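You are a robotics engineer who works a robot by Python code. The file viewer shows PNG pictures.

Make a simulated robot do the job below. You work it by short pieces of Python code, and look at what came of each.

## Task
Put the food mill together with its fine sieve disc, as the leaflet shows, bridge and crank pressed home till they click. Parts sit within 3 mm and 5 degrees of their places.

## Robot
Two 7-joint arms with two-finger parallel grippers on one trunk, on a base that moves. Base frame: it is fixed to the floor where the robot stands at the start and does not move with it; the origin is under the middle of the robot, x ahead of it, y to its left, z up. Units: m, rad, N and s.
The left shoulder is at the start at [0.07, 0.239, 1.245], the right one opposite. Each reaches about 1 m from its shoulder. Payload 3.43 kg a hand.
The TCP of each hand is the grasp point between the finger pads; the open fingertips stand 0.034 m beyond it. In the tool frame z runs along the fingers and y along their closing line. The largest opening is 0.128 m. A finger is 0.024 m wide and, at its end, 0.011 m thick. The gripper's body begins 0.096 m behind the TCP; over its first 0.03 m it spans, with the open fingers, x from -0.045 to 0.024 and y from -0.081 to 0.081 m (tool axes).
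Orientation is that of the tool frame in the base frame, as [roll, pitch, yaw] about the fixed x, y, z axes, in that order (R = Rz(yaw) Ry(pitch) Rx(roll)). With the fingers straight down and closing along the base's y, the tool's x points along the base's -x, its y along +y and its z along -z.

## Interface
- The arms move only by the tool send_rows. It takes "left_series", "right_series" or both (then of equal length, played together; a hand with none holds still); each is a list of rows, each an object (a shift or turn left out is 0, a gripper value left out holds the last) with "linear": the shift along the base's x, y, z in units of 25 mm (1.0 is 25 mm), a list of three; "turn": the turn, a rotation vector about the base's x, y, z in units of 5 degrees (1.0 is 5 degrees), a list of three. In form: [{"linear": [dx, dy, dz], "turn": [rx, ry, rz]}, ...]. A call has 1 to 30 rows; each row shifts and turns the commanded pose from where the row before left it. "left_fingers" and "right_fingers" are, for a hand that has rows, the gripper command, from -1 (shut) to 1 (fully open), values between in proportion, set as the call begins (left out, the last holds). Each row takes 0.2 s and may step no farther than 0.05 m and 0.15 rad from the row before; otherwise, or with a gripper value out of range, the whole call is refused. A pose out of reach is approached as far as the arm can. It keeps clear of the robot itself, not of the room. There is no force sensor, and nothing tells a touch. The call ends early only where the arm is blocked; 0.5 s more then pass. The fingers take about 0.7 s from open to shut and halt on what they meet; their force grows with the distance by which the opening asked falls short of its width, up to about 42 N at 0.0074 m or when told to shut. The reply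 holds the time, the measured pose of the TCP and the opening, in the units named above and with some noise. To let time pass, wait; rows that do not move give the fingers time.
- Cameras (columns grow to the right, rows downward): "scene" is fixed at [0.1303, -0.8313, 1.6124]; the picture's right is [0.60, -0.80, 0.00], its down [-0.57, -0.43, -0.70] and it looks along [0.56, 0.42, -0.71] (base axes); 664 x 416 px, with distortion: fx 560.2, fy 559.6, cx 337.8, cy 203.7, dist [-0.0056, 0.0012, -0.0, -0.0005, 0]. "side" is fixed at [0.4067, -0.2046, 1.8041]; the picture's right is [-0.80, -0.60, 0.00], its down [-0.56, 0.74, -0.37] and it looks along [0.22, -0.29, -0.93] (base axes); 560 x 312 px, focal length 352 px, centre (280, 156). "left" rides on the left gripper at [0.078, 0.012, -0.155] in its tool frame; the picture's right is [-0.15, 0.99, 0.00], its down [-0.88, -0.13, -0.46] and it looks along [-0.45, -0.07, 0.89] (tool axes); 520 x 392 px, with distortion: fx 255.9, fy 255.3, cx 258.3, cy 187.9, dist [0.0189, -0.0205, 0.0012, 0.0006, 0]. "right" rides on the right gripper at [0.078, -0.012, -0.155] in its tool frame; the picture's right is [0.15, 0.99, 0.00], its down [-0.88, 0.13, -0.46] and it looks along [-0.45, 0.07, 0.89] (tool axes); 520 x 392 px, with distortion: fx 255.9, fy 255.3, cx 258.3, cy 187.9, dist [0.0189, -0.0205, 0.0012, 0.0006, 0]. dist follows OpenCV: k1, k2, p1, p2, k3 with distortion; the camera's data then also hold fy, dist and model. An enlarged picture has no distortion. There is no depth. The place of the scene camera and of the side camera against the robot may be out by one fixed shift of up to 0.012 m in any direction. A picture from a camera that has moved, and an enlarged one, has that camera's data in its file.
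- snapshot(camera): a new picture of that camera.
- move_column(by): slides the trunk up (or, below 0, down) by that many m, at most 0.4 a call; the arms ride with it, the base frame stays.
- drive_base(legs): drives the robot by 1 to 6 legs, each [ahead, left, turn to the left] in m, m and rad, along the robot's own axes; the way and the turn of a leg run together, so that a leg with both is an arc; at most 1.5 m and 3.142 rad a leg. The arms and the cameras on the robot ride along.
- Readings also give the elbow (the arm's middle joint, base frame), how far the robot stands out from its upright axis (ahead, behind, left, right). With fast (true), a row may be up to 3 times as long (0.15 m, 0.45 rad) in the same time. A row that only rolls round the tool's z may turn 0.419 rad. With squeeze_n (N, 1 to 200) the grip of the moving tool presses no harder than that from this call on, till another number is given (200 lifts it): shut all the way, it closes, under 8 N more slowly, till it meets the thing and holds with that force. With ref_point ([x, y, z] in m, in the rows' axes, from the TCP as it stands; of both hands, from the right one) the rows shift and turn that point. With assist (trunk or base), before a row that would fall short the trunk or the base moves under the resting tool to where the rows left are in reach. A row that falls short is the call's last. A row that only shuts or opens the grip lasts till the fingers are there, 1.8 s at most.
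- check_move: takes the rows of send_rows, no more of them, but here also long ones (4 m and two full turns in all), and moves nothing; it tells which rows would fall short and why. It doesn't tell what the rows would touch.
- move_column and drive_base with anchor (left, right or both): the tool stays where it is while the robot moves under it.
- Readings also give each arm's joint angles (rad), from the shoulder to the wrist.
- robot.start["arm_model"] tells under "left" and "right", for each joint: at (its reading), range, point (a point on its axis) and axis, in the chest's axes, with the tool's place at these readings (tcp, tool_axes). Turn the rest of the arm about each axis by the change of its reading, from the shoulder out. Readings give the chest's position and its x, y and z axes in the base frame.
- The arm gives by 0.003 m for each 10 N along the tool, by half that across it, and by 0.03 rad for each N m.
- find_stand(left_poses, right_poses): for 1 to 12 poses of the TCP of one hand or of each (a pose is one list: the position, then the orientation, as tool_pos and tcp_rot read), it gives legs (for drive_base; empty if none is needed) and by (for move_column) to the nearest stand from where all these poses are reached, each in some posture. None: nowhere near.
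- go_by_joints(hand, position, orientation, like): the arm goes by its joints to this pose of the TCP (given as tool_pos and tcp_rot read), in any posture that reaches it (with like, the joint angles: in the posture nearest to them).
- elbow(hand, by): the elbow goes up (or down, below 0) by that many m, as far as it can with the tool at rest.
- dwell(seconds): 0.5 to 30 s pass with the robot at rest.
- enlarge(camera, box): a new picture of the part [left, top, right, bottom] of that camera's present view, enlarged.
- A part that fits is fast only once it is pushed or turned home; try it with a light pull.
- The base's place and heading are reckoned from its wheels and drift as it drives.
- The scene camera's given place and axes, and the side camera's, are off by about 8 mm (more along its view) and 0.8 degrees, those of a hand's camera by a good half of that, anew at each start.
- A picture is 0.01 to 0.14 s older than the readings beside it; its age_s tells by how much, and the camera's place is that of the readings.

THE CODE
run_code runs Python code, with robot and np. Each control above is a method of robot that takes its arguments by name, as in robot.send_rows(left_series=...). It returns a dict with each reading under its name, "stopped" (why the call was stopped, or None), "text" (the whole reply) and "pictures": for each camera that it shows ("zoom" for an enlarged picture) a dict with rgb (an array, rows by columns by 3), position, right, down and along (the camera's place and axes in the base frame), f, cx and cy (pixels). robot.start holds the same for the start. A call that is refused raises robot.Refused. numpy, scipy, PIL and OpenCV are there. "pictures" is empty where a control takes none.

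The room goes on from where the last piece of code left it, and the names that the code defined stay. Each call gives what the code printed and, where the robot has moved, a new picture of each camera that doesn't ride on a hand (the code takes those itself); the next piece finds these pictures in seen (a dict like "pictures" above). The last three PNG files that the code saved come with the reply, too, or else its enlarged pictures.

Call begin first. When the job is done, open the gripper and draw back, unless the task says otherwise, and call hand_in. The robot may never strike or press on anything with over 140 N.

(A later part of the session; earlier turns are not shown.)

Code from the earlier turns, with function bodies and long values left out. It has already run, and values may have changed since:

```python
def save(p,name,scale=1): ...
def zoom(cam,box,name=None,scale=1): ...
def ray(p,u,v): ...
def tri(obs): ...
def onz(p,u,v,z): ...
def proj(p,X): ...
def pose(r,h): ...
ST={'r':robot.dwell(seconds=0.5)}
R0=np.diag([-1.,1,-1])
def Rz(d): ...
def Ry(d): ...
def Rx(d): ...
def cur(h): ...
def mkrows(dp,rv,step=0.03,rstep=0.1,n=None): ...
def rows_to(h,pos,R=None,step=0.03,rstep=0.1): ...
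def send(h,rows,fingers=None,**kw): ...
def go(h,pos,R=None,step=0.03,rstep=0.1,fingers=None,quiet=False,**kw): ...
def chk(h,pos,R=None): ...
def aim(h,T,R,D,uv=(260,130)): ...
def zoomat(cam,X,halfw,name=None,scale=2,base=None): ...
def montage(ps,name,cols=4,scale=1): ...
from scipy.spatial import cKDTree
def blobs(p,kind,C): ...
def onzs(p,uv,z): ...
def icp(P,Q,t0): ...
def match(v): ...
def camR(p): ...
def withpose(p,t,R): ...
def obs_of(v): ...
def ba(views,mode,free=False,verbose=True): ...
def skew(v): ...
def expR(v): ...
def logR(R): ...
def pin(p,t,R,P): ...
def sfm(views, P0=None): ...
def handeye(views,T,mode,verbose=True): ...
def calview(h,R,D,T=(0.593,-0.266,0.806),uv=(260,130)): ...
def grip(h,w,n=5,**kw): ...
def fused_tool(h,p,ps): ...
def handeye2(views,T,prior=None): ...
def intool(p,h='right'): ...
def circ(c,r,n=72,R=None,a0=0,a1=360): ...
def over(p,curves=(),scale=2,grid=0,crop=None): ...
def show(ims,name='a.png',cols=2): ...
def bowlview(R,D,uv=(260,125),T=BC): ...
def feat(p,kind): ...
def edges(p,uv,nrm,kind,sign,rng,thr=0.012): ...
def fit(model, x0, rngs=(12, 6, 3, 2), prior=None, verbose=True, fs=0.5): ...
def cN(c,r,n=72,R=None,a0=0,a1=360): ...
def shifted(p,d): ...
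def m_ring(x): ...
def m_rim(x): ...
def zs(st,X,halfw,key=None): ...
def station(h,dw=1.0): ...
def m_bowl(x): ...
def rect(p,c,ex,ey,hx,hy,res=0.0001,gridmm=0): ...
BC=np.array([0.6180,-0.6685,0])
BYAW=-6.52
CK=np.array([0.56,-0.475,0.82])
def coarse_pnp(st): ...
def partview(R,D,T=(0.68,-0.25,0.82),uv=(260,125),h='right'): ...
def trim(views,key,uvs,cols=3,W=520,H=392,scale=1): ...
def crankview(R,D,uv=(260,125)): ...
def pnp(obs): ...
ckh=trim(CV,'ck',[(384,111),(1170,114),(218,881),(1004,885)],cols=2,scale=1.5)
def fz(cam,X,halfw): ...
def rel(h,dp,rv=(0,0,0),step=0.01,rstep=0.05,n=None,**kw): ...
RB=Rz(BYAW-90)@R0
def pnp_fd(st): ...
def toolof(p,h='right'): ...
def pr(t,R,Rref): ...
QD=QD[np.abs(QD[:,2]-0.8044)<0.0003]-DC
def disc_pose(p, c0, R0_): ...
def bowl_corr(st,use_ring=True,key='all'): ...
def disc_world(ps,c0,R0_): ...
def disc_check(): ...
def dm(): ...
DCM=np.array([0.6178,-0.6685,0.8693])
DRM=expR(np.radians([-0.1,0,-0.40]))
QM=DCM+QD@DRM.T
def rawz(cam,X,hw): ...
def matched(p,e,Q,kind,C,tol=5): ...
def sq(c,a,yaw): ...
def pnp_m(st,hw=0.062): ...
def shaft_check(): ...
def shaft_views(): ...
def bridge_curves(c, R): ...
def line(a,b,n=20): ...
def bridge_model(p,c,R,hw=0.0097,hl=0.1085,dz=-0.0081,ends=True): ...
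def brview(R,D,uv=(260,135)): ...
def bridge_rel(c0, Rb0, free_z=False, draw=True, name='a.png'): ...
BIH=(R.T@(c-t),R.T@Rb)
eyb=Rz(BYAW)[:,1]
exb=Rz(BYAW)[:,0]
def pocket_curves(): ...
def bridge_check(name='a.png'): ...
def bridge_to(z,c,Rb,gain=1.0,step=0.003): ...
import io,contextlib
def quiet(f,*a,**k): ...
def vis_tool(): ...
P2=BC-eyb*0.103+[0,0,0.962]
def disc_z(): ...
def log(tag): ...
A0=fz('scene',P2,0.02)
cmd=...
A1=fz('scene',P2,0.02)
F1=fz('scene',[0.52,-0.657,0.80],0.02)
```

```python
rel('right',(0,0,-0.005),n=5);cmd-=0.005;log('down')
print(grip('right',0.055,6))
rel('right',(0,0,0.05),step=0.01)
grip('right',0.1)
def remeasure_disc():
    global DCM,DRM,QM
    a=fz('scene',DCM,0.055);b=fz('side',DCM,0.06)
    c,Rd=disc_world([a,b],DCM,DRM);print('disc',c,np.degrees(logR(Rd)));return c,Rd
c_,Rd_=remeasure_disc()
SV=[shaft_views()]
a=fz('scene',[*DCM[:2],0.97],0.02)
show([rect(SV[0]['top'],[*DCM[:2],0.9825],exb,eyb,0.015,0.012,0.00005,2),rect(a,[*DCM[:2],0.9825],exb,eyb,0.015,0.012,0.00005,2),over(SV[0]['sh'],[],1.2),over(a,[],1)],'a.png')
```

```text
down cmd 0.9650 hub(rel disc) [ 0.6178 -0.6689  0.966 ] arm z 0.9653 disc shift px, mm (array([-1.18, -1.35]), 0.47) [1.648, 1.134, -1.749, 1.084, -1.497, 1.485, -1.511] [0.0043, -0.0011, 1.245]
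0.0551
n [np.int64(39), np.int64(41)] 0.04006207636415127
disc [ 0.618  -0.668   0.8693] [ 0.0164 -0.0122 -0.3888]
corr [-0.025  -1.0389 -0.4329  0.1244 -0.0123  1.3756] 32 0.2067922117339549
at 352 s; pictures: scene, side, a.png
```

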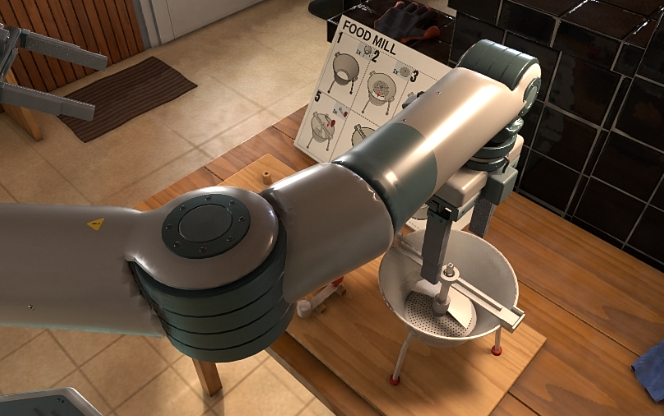

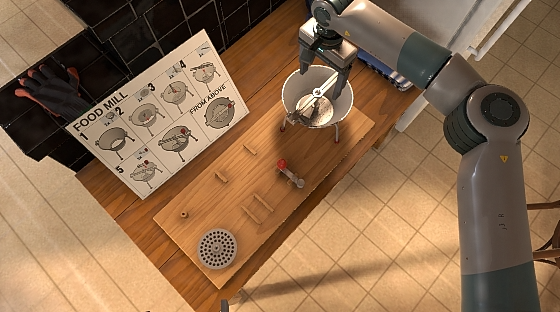

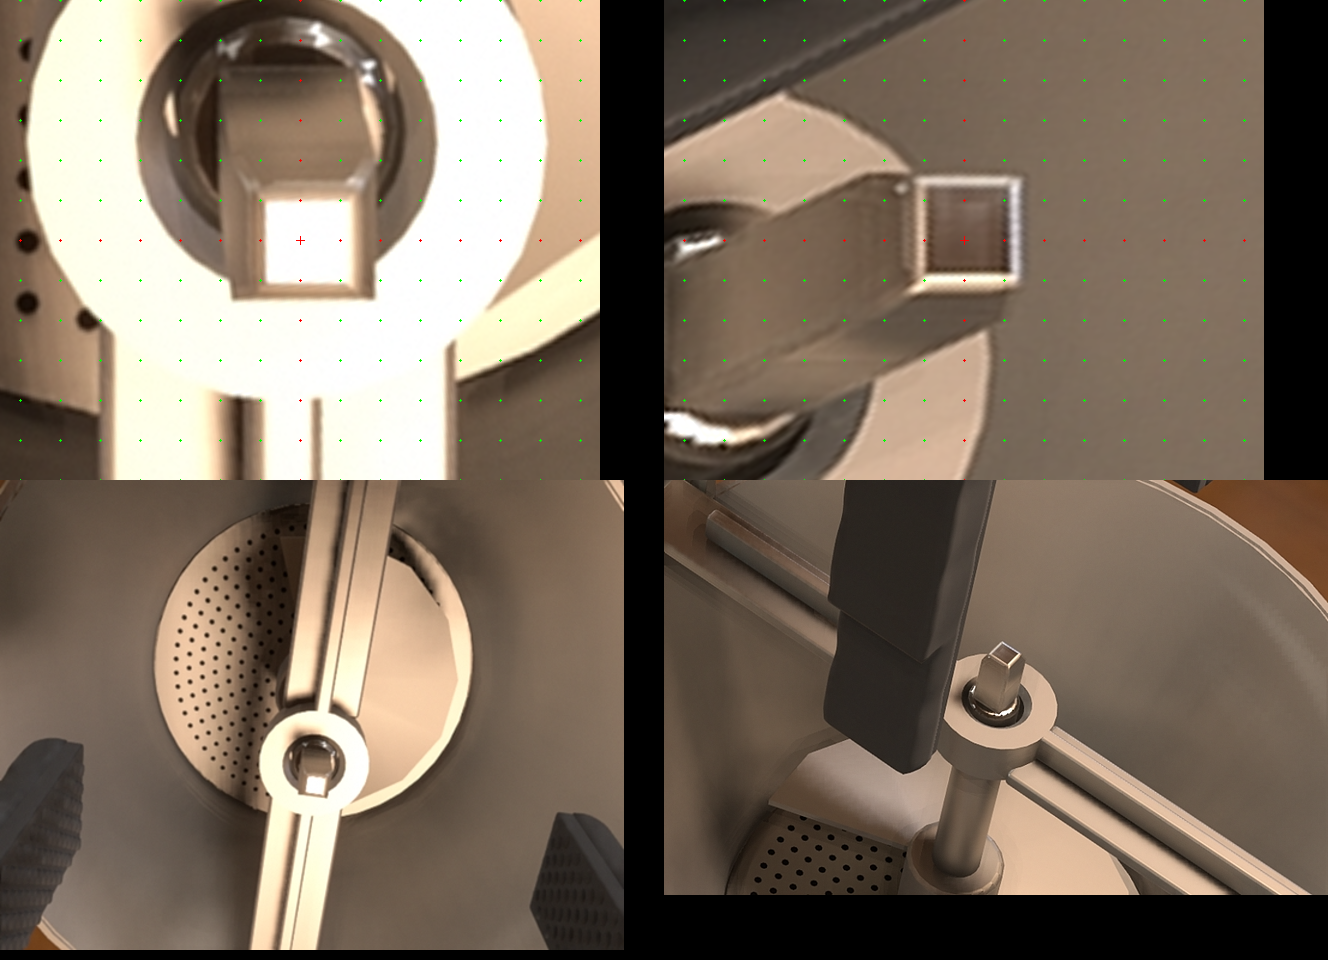

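```python
DCM=np.array([0.6180,-0.6680,0.8693]);DRM=expR(np.radians([0,0,-0.39]));QM=DCM+QD@DRM.T
STOP=np.array([0.6182,-0.6682,0.9825])
rel('right',(0,0,0.04),step=0.02)
RC=Rz(-6.53)@R0
go('right',(0.55,-0.48,1.06),Rz(-50)@R0)
print(chk('right',(ckh[0],ckh[1],0.90),RC))
go('right',(ckh[0],ckh[1],0.97),RC,step=0.02)
grip('right',0.045)
def crank_curves(c,R):
    # c: centre of the hub's top; R: x along the arm
    pl=np.array([[0.011,0.0075,0],[0.085,0.0075,0],[0.085,-0.0075,0],[0.011,-0.0075,0]])+[0,0,-0.0177]
    return [circ(c,0.011,R=R),circ(c+R@[0.0747,0,0.0285],0.0068,R=R),c+pl@R.T,circ(c+R@[0,0,-0.021],0.011,R=R)]
st=station('right');p=zs(st,CK,0.06);cv=crank_curves(ckh,Rz(-6.53))
show([over(p,cv,1.6),over(fz('scene',CK,0.045),cv,1.3)])
```

```text
right [ 0.5492 -0.4799  1.0608] err mm [-0.8  0.1  0.8] rot err [-0.33 -0.23  0.18] w 0.0997
every row is in reach
right [ 0.5277 -0.4749  0.97  ] err mm [ 0.8 -1.   0. ] rot err [ 0.13  0.33 -0.21] w 0.0997
at 360 s; pictures: scene, side, a.png
```

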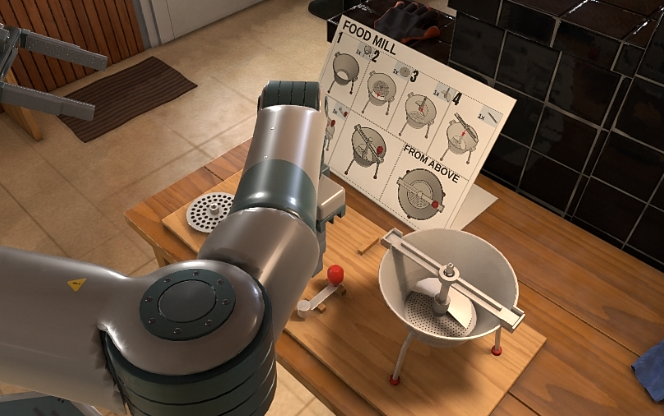

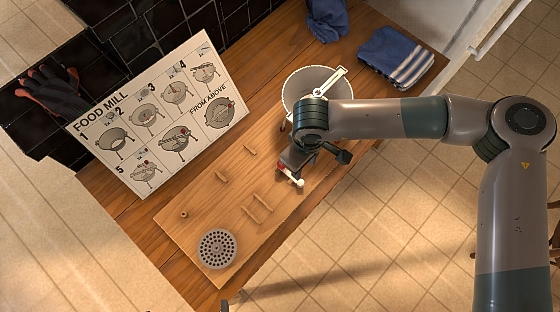

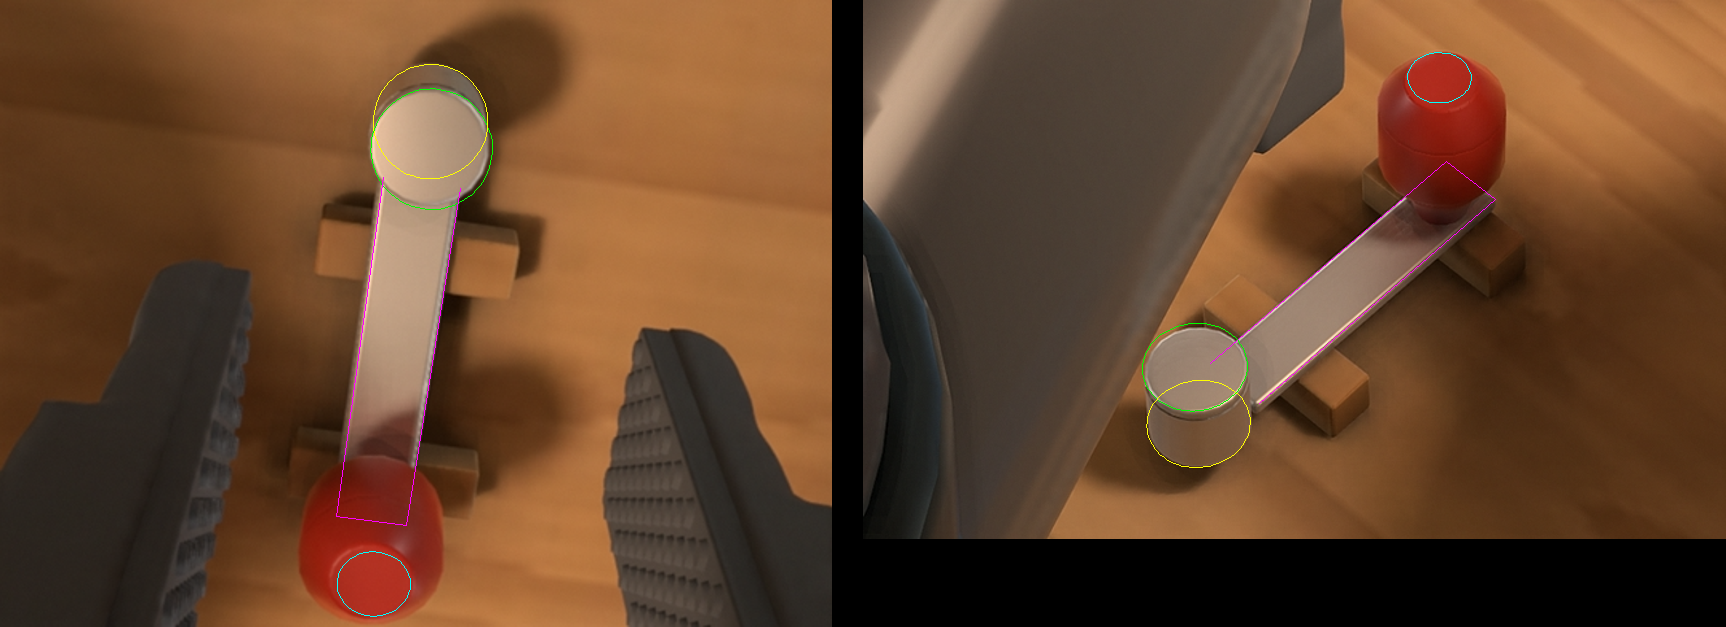

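```python
go('right',(ckh[0],ckh[1],0.868),RC,step=0.012)
def crank_model(p,c,R,arm=True):
    o=[(p,*cN(c,0.0103,48,R),'lum',0),(p,*cN(c+R@[0.0747,0,0.0285],0.0068,36,R),'lum',0)]
    for sy in (1,-1):
        Q=line([0.016,sy*0.008,-0.0185],[0.06,sy*0.008,-0.0185],25);o.append((p,c+Q@R.T,np.tile(R[:,1]*sy,(25,1)),'gray',-1))
    return o
st=station('right');p=zs(st,ckh+[0.03,0,0],0.055);ph=zs(st,ckh,0.02);pr(*st['tool'],RC)
show([over(p,cv,1.6),over(ph,cv,1.6),rect(ph,ckh,[1,0,0],[0,1,0],0.02,0.016,0.00005,2),over(fz('scene',CK,0.045),cv,1.2)])
```

```text
right [ 0.5278 -0.475   0.8683] err mm [ 0.9 -1.1  0.3] rot err [ 0.13 -0.19 -0.04] w 0.0452
pos [ 0.5268 -0.4741  0.8691] rot [ 0.14 -0.2  -0.07]
at 364 s; pictures: scene, side, a.png
```

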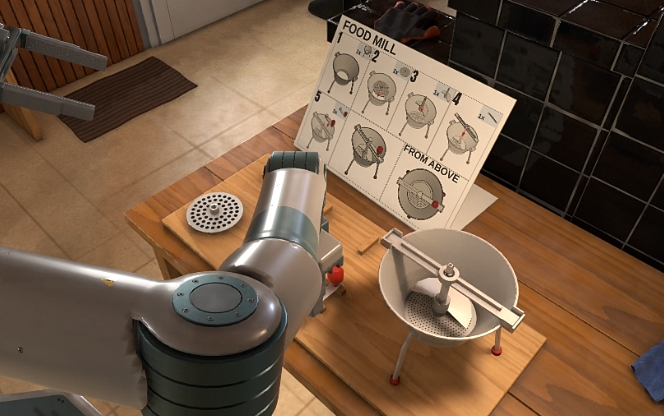

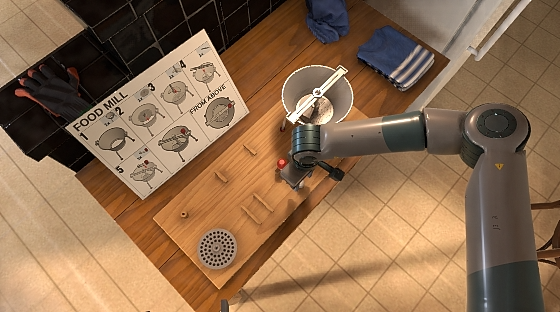

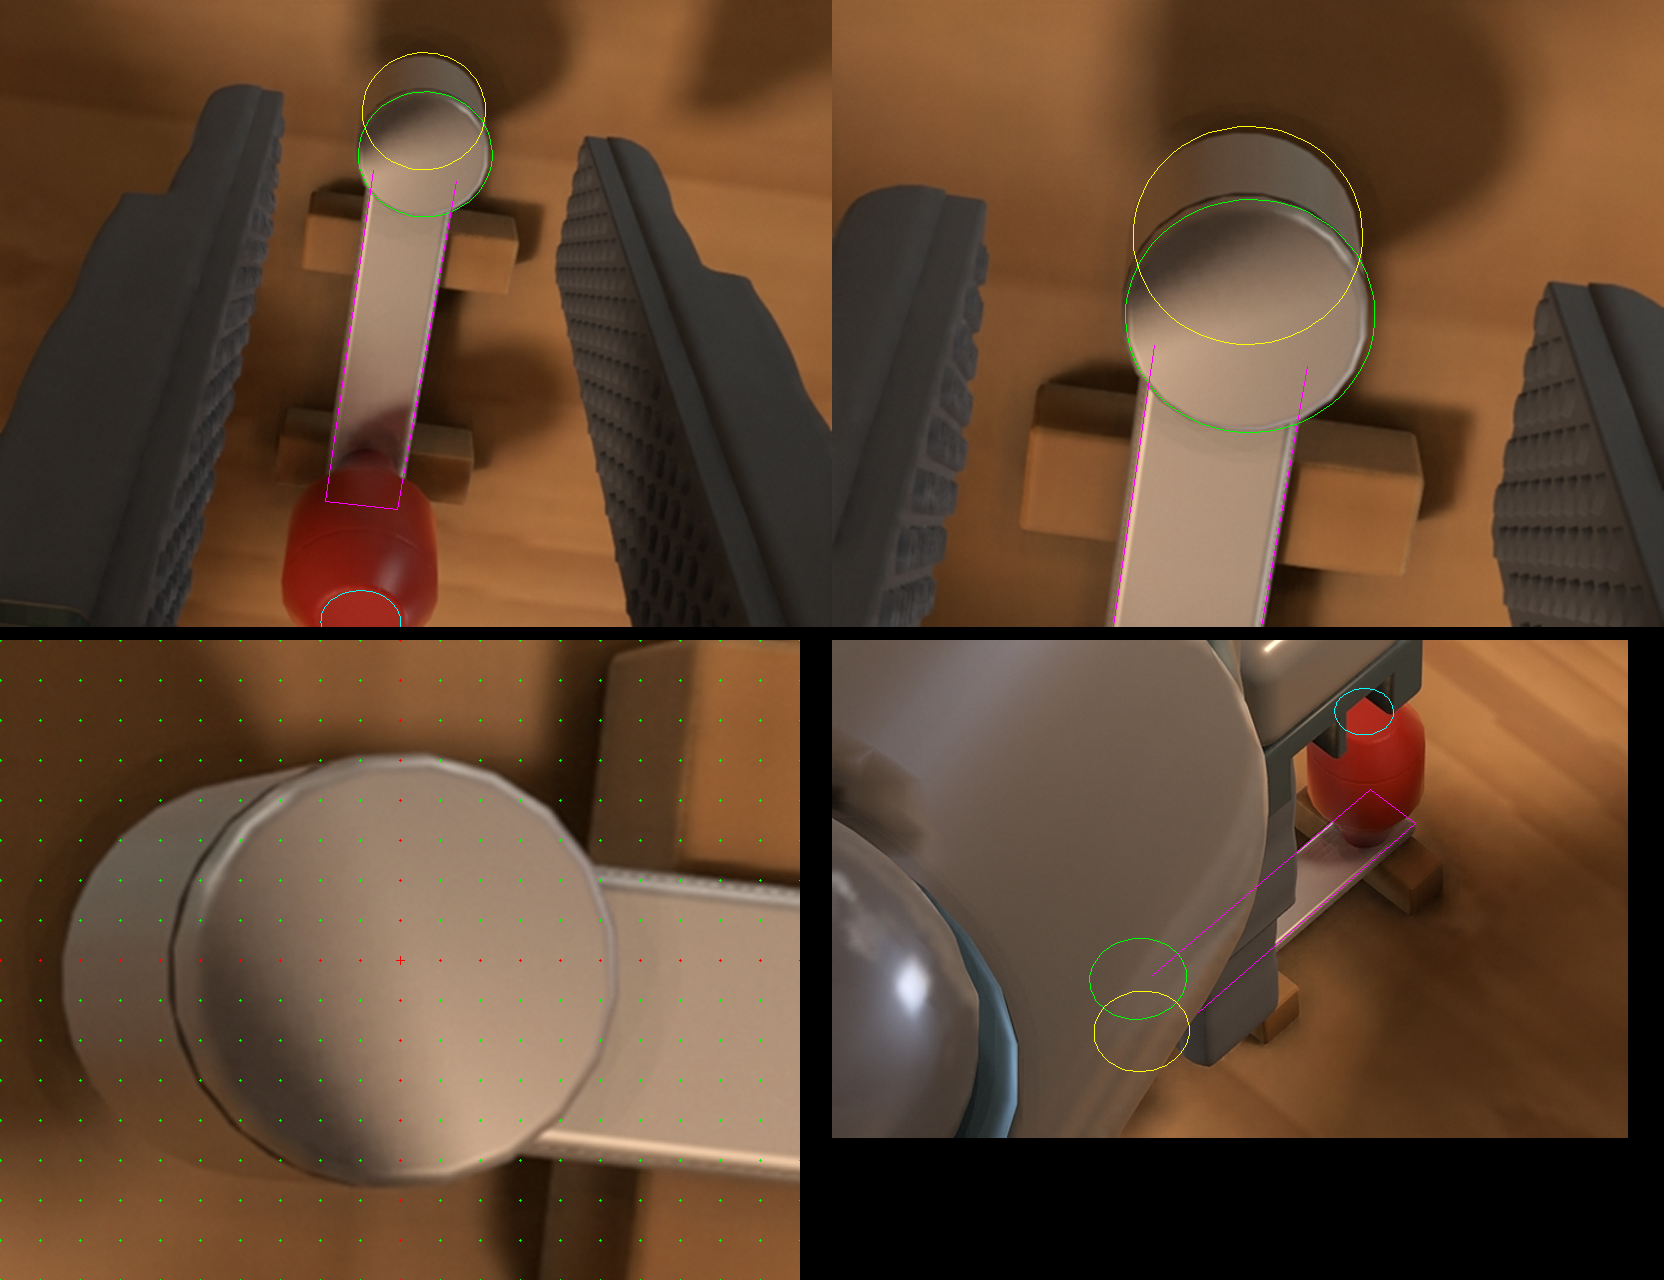

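```python
rel('right',(0.0001,-0.0002,0.8418-0.8691),step=0.006)
st=station('right');ph=zs(st,ckh,0.02);pr(*st['tool'],RC)
if np.linalg.norm(st['tool'][0][:2]-ckh[:2])<0.002:
    print(grip('right',0.029,3));print(grip('right',None,8,squeeze_n=42))
    st=station('right');p1=zs(st,ckh+[0.025,0,0],0.05);ph1=zs(st,ckh,0.02);t,R=st['tool'];pr(t,R,RC)
    CIH=(R.T@(ckh-t),R.T@Rz(-6.53));print(CIH)
    rel('right',(0,0,0.02),step=0.005);rel('right',(0,0,0.05),step=0.012)
    st=station('right');t,R=st['tool'];c=t+R@CIH[0];Rk=R@CIH[1];p2=zs(st,c+[0.025,0,0],0.05);ph2=zs(st,c,0.02);cv2=crank_curves(c,Rk)
    show([over(p1,cv,1.4),over(ph1,cv,1.4),over(p2,cv2,1.4),over(ph2,cv2,1.4)])
```

```text
pos [ 0.5268 -0.475   0.8416] rot [ 0.16 -0.22 -0.14]
0.0293
0.0211
pos [ 0.5268 -0.4739  0.841 ] rot [ 0.28  0.03 -0.06]
(array([-0.0002, -0.0002,  0.0173]), array([[-1.    ,  0.0011,  0.0012],
       [ 0.0011,  1.    ,  0.0048],
       [-0.0012,  0.0048, -1.    ]]))
at 374 s; pictures: scene, side, a.png
```

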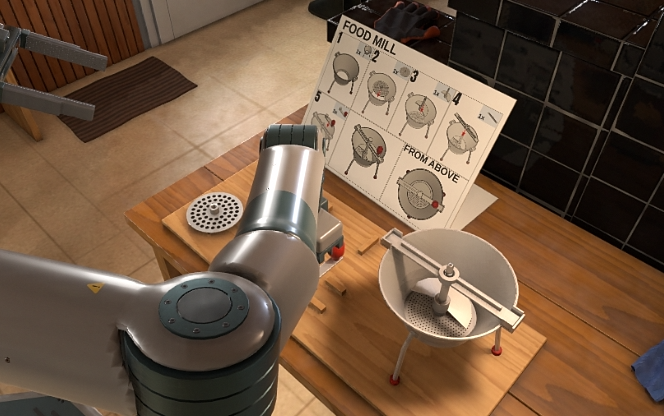

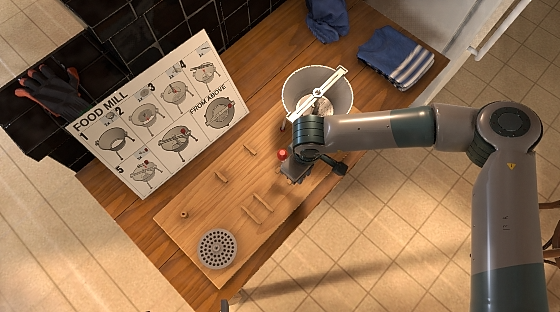

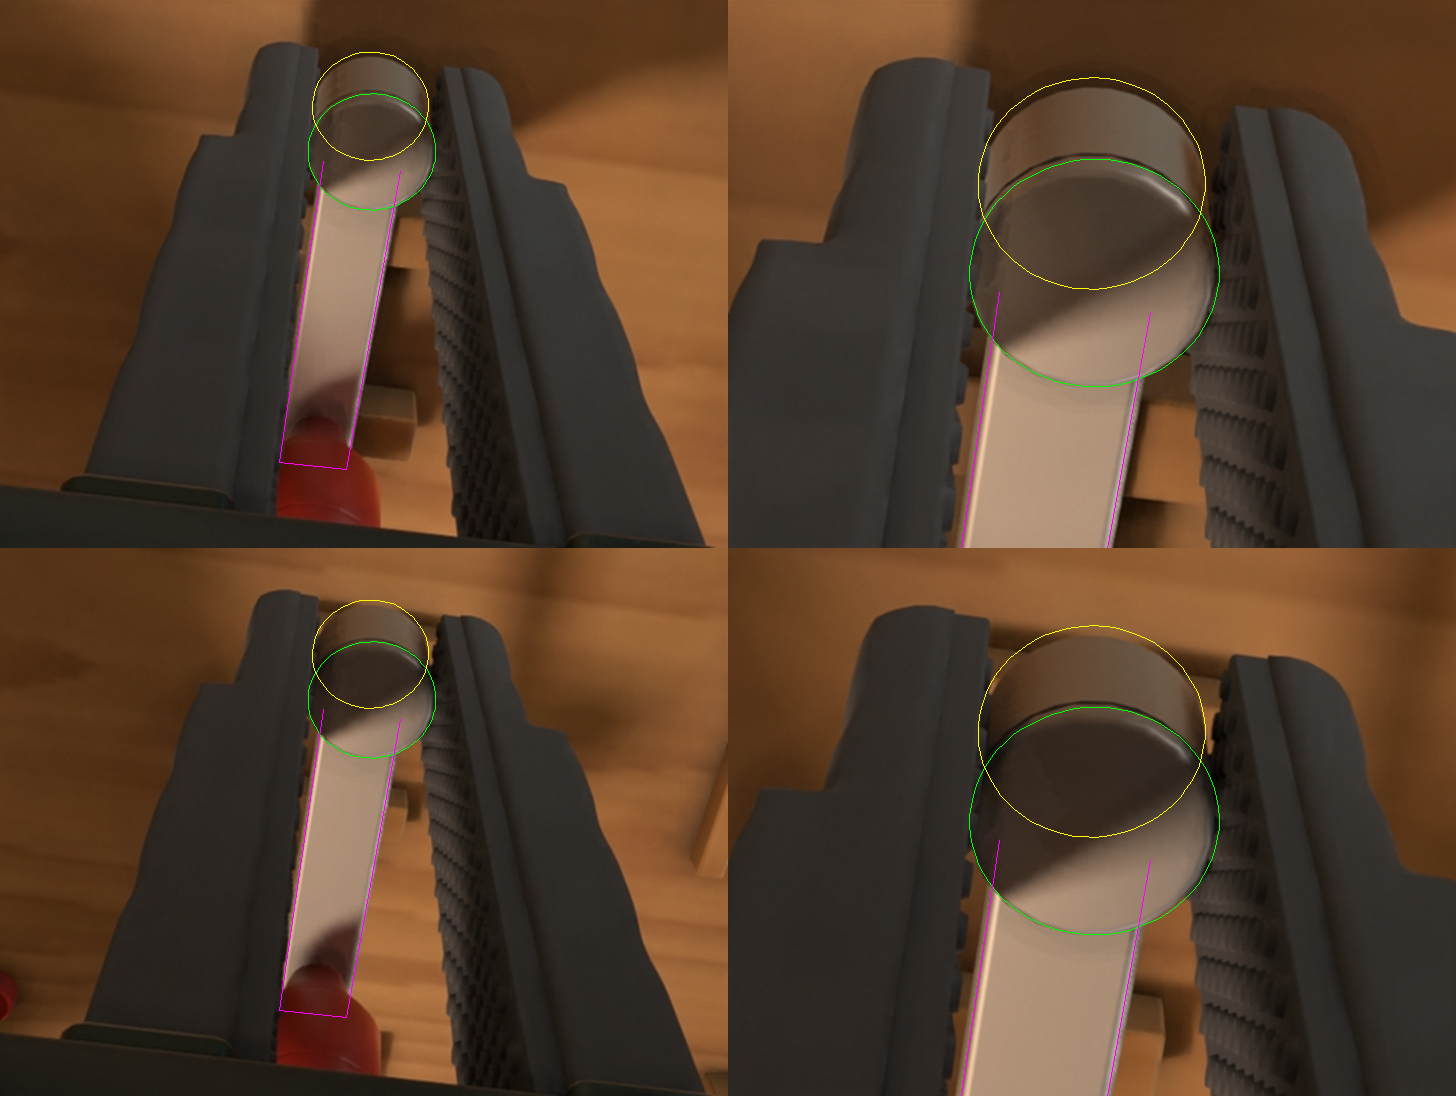

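```python
rel('right',(0,0,0.16),step=0.02)
go('right',(0.68,-0.30,1.20),RB,step=0.025,rstep=0.08)
for tl in (-85,-92):
    RL2=Rz(-45)@Ry(tl)@R0;posL2=aim('left',(0.68,-0.30,1.165),RL2,0.36,(260,180));print(posL2,chk('left',posL2,RL2))
print(cur('left')[0],ST['r']['left_elbow'],ST['r']['right_elbow'])
```

```text
right [ 0.6811 -0.2995  1.201 ] err mm [1.1 0.5 1. ] rot err [-0.03  0.27  0.34] w 0.0211
[ 0.5618 -0.1688  1.1039] left hand would fall short: row 3, 4, 5, 6, 7, 8 (row 3: joint 5 at its end (1 is at the shoulder); short by 0.012 m and 0.035 rad; another posture of the arm reaches the last pose; with assist the robot looks for a place from which the rows are in reach)
[ 0.568  -0.1749  1.0828] left hand would fall short: row 2, 3, 4, 5, 6, 7, 8 (row 2: joint 5 at its end (1 is at the shoulder); short by 0.006 m and 0.017 rad; another posture of the arm reaches the last pose; with assist the robot looks for a place from which the rows are in reach)
[ 0.4976 -0.0569  1.101 ] [0.4567, 0.4104, 1.1656] [0.4067, -0.4833, 1.3609]
at 381 s; pictures: scene, side
```

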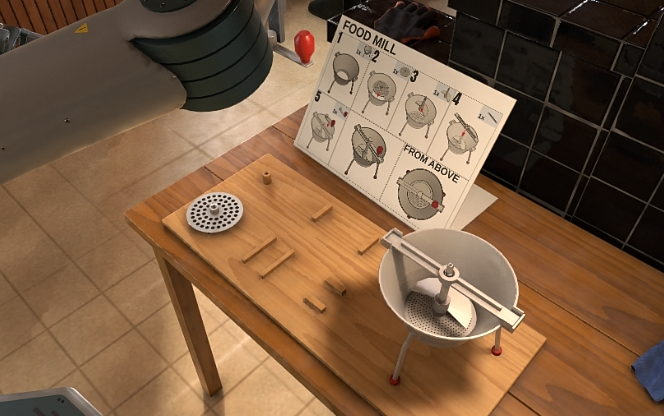

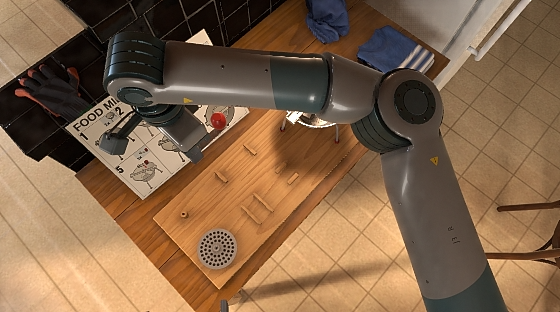

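```python
RT=expR(np.radians(35)*np.array([0.75,0.66,0]))@RB
pt=(0.65,-0.25,1.16)
ck_=chk('right',pt,RT);print(ck_)
if 'every row' in ck_:
    go('right',pt,RT,step=0.02,rstep=0.06)
    sl=station('left');sr=station('right',0);t,R=sr['tool'];c=t+R@CIH[0];Rk=R@CIH[1];cb=c+Rk@[0,0,-0.020]
    pl=zs(sl,cb,0.02);pl2=zs(sl,cb+Rk@[0.035,0,0.01],0.055)
    show([over(pl,crank_curves(c,Rk),1.6),over(pl2,crank_curves(c,Rk),1.6),rect(pl,cb,Rk[:,0],Rk[:,1],0.02,0.016,0.00005,2)])
```

```text
every row is in reach
right [ 0.6502 -0.2516  1.1595] err mm [ 0.2 -1.6 -0.5] rot err [-0.26  0.06  0.14] w 0.0211
Traceback (most recent call last):
  File "code59", line 9, in <module>
    show([over(pl,crank_curves(c,Rk),1.6),over(pl2,crank_curves(c,Rk),1.6),rect(pl,cb,Rk[:,0],Rk[:,1],0.02,0.016,0.00005,2)])
                                                                           ~~~~^^^^^^^^^^^^^^^^^^^^^^^^^^^^^^^^^^^^^^^^^^^^
  File "code20", line 26, in rect
    im=cv2.remap(p['rgb'],uv[:,0].reshape(A.shape),uv[:,1].reshape(A.shape),cv2.INTER_CUBIC).copy()
       ^^^^^^^^^
AttributeError: 'list' object has no attribute 'remap'
at 385 s; pictures: scene, side, 774_zoom.png, 775_zoom.png
```

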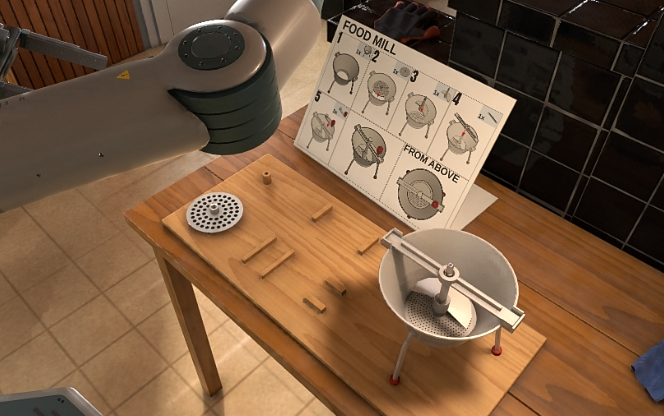

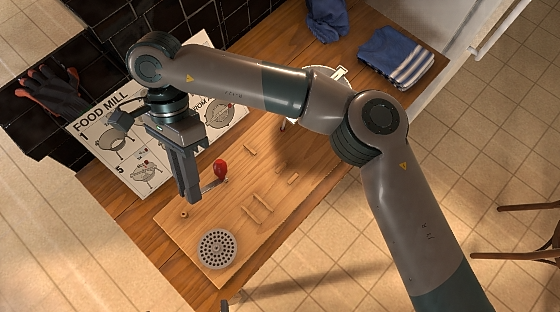

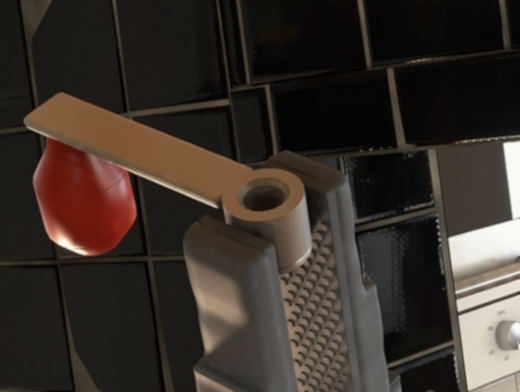

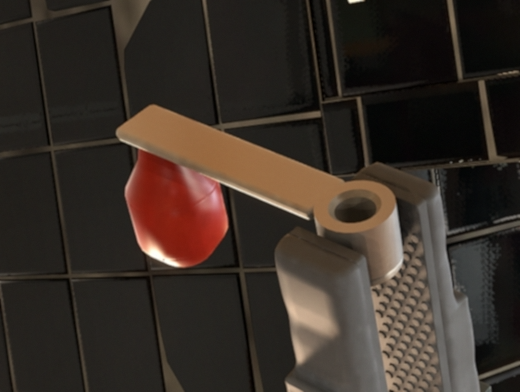

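```python
import cv2
show([over(pl,crank_curves(c,Rk),1.6),rect(pl,cb,Rk[:,0],Rk[:,1],0.02,0.016,0.00005,2)])
```

```text
at 385 s; pictures: a.png
```

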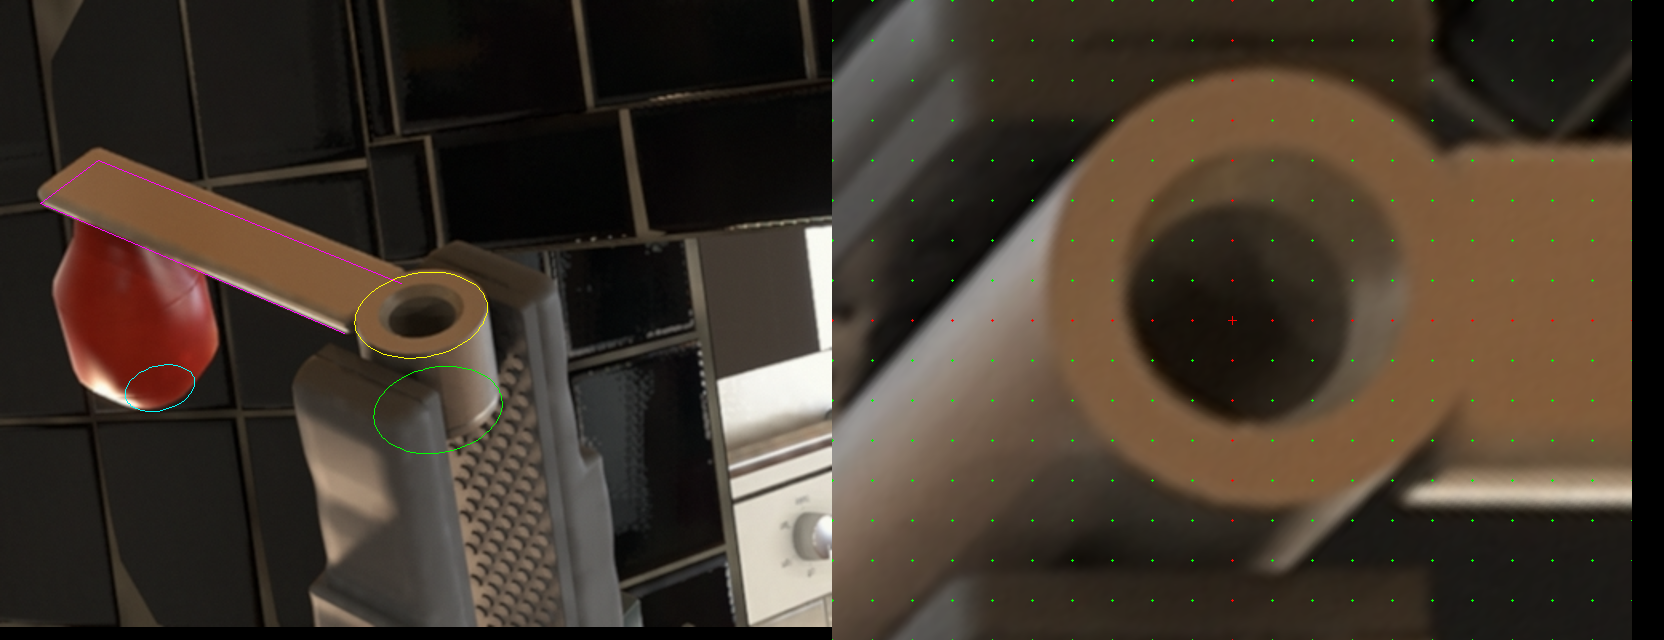

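```python
RK=Rz(BYAW-90)   # crank frame wanted: arm toward the far pocket
Rt=RK@CIH[1].T;print(np.degrees(logR(Rt@RB.T)),Rt@CIH[0])
go('right',(0.65,-0.33,1.15),Rt,step=0.02,rstep=0.06)
tg=np.r_[STOP[:2],1.012]-Rt@CIH[0]
go('right',tg+[0,0,0.05],Rt,step=0.025)
go('right',tg,Rt,step=0.01)
def crank_check(name='a.png'):
    st=station('right');e=pnp_m(st);q=shifted(st['fd'],e);t,R=toolof(q);pr(*st['tool'],RB);pr(t,R,RB)
    c=t+R@CIH[0];Rk=R@CIH[1];print('hub top',c,'bottom',c+Rk@[0,0,-0.021],'rot',np.degrees(logR(Rk@RK.T)),'w',st['w'])
    cv=crank_curves(c,Rk)+[sq(STOP,0.0058,-6.5),circ([0.618,-0.6685,0.966],0.014)]
    show([over(shifted(zs(st,c-[0,0,0.015],0.025),e),cv,1.4),over(fz('side',c,0.02),cv,1.4),over(fz('scene',c+Rk@[0.025,0,-0.01],0.02),cv,1.3)],name,2);return c,Rk
c,Rk=crank_check()
```

```text
[ 0.0349 -0.283  -0.0634] [-0.0001 -0.0002 -0.0173]
right [ 0.6509 -0.3301  1.1494] err mm [ 0.9 -0.1 -0.6] rot err [ 0.66 -0.18 -0.34] w 0.0211
right [ 0.6164 -0.6659  1.0799] err mm [-1.9  2.1  0.6] rot err [-0.35  0.05  0.29] w 0.0211
right [ 0.6197 -0.6689  1.0285] err mm [ 1.4 -0.9 -0.8] rot err [-0.08 -0.15 -0.22] w 0.0211
corr [-1.1705 -0.1952  0.0705  0.1884  0.601   0.007 ] 28 0.2506691141134828
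pos [ 0.621  -0.6683  1.0294] rot [ 0.03 -0.5  -0.28]
pos [ 0.6197 -0.6684  1.0294] rot [ 0.04 -0.47 -0.28]
hub top [ 0.6197 -0.6686  1.0121] bottom [ 0.6197 -0.6686  0.9911] rot [ 0.0042 -0.1834 -0.2127] w 0.0211
at 395 s; pictures: scene, side, a.png
```

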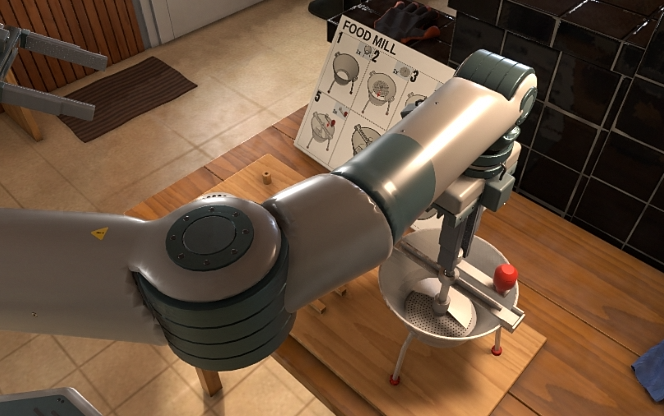

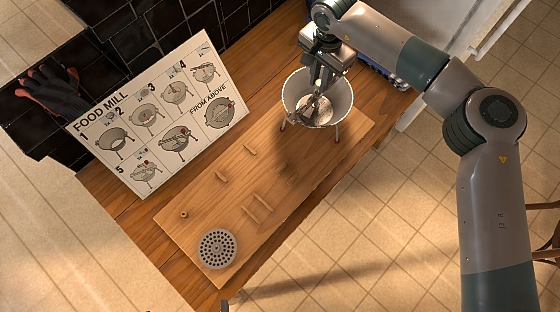

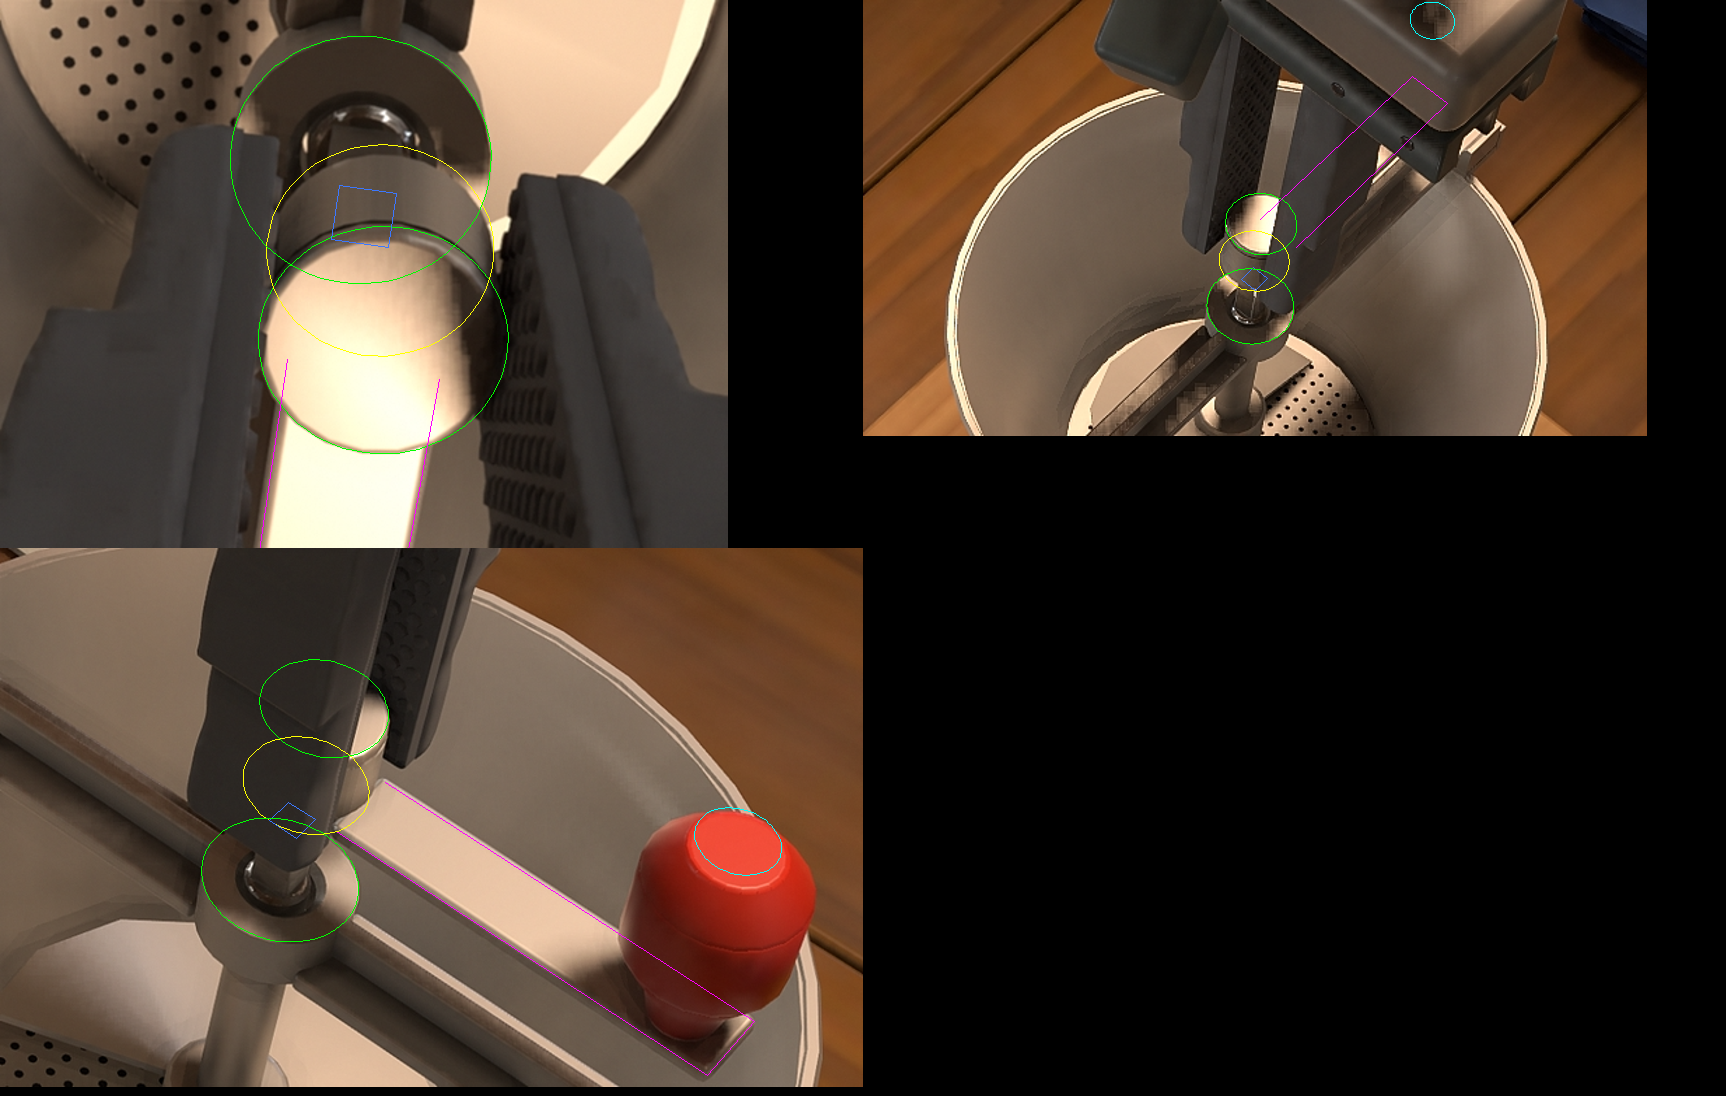

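```python
def crank_to(zb,c,Rk,gain=1.0,step=0.003):
    b=c+Rk@[0,0,-0.021];d=np.r_[STOP[:2]+[0,-0.0001],zb]-b;d[:2]*=gain;rv=-logR(Rk@RK.T)*gain
    rel('right',d+np.cross(rv,[0,0,0.038]),rv=rv,step=step)
crank_to(0.985,c,Rk)
c,Rk=crank_check()
if np.linalg.norm((c+Rk@[0,0,-0.021])[:2]-STOP[:2])<0.001:
    crank_to(0.975,c,Rk,0.8,0.0015)
    c,Rk=crank_check()
```

```text
corr [ 0.2792  0.3302  0.4496  0.3827 -0.0994  0.2894] 25 0.17320481035492702
pos [ 0.618  -0.6684  1.0234] rot [ 0.07 -0.13  0.08]
pos [ 0.6183 -0.668   1.0238] rot [ 0.09 -0.14  0.1 ]
hub top [ 0.6182 -0.6682  1.0065] bottom [ 0.6182 -0.6681  0.9855] rot [0.0585 0.1428 0.1631] w 0.0211
corr [-0.3015 -0.4838 -0.3701  0.0026  0.1567 -0.2073] 26 0.1634081672395856
pos [ 0.6191 -0.6676  1.0138] rot [ 0.14 -0.09  0.1 ]
pos [ 0.6187 -0.668   1.0135] rot [ 0.14 -0.09  0.08]
hub top [ 0.6186 -0.6682  0.9962] bottom [ 0.6185 -0.6681  0.9752] rot [0.1059 0.1978 0.1476] w 0.0211
at 400 s; pictures: scene, side, a.png
```

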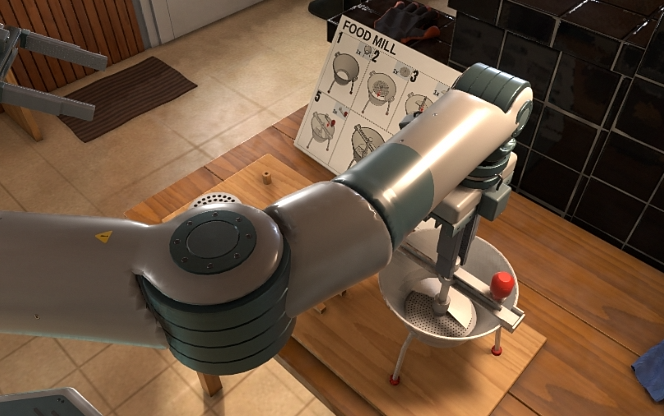

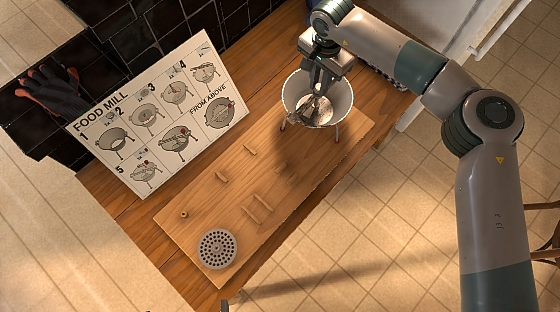

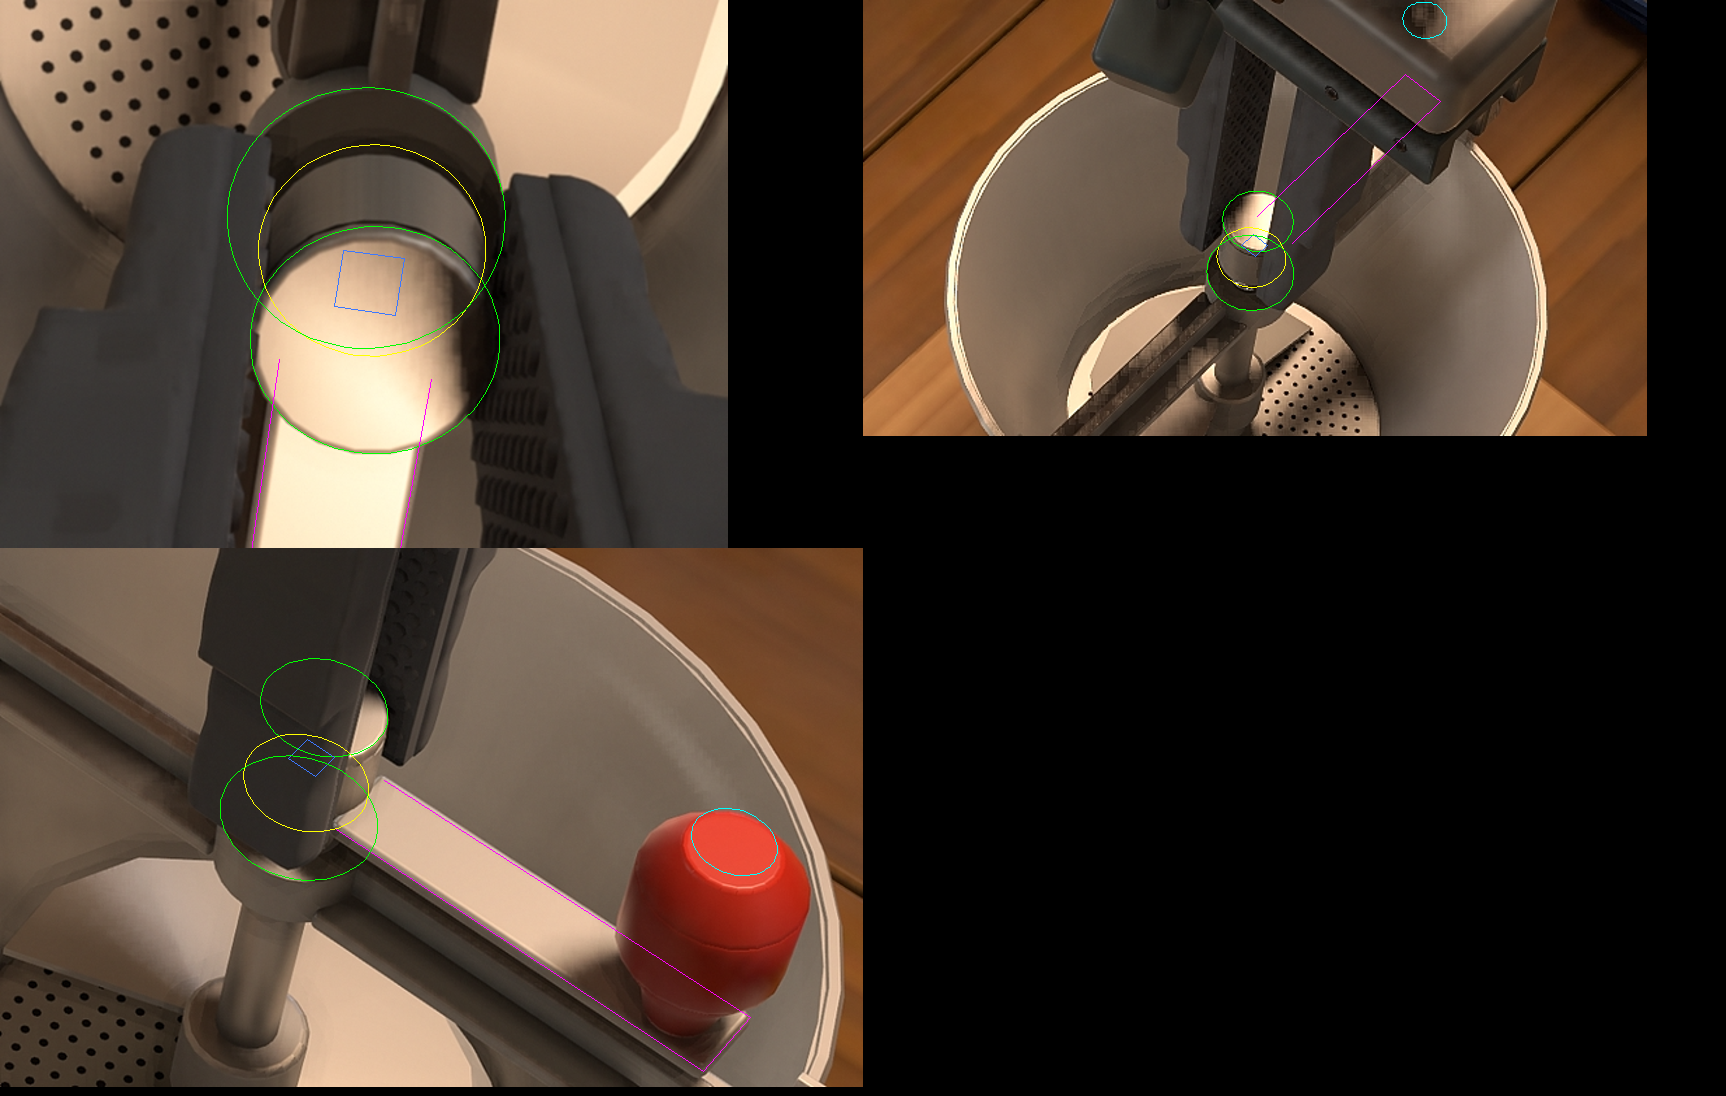

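```python
cmd=0.9752
def klog(tag):
    (t,R),st=vis_tool();c=t+R@CIH[0];Rk=R@CIH[1];b=c+Rk@[0,0,-0.021];r=ST['r']
    print(tag,'cmd %.4f'%cmd,'bottom(rel disc)',b,'arm z %.4f'%(st['tool'][0][2]-0.0383),'rot',np.round(np.degrees(logR(Rk@RK.T)),2),'disc',disc_z(),st['w']);return b
for i in range(12):
    r=rel('right',(-0.0002 if i==0 else 0,0,-0.002),n=2);cmd-=0.002;b=klog('down')
    if b[2]-cmd>0.0085 or r['stopped']: break
c,Rk=crank_check()
```

```text
down cmd 0.9732 bottom(rel disc) [ 0.6176 -0.6682  0.9732] arm z 0.9738 rot [0.09 0.14 0.15] disc (array([0.04, 0.17]), -0.07) 0.0211
down cmd 0.9712 bottom(rel disc) [ 0.6177 -0.6677  0.9711] arm z 0.9703 rot [0.08 0.21 0.15] disc (array([0.04, 0.17]), -0.07) 0.0211
down cmd 0.9692 bottom(rel disc) [ 0.6184 -0.6683  0.9693] arm z 0.9692 rot [0.12 0.15 0.15] disc (array([0.05, 0.17]), -0.07) 0.0211
down cmd 0.9672 bottom(rel disc) [ 0.6183 -0.6686  0.9669] arm z 0.9669 rot [0.04 0.16 0.14] disc (array([0.05, 0.17]), -0.07) 0.0211
down cmd 0.9652 bottom(rel disc) [ 0.6178 -0.668   0.9658] arm z 0.9660 rot [-0.01  0.21  0.14] disc (array([0.06, 0.17]), -0.07) 0.0211
down cmd 0.9632 bottom(rel disc) [ 0.6177 -0.6681  0.9658] arm z 0.9658 rot [0.01 0.03 0.12] disc (array([0.08, 0.17]), -0.07) 0.0211
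down cmd 0.9612 bottom(rel disc) [ 0.6181 -0.6681  0.9658] arm z 0.9657 rot [-0.08  0.05  0.1 ] disc (array([0.09, 0.18]), -0.07) 0.0211
down cmd 0.9592 bottom(rel disc) [ 0.6182 -0.6681  0.9657] arm z 0.9656 rot [-0.08 -0.04  0.1 ] disc (array([0.11, 0.18]), -0.07) 0.0211
down cmd 0.9572 bottom(rel disc) [ 0.6184 -0.6681  0.9657] arm z 0.9659 rot [-0.08 -0.05  0.09] disc (array([0.12, 0.18]), -0.07) 0.0211
down cmd 0.9552 bottom(rel disc) [ 0.6185 -0.668   0.9656] arm z 0.9659 rot [-0.15 -0.13  0.08] disc (array([0.11, 0.16]), -0.06) 0.0211
corr [-0.0702 -0.3156 -0.2619  0.3303  0.046  -0.1628] 27 0.2515262534036348
pos [ 0.6186 -0.6675  1.0042] rot [-0.14 -0.42  0.03]
pos [ 0.6185 -0.6678  1.0039] rot [-0.12 -0.42  0.02]
hub top [ 0.6184 -0.668   0.9866] bottom [ 0.6185 -0.6681  0.9656] rot [-0.1516 -0.1324  0.0792] w 0.0211
at 413 s; pictures: scene, side, a.png
```

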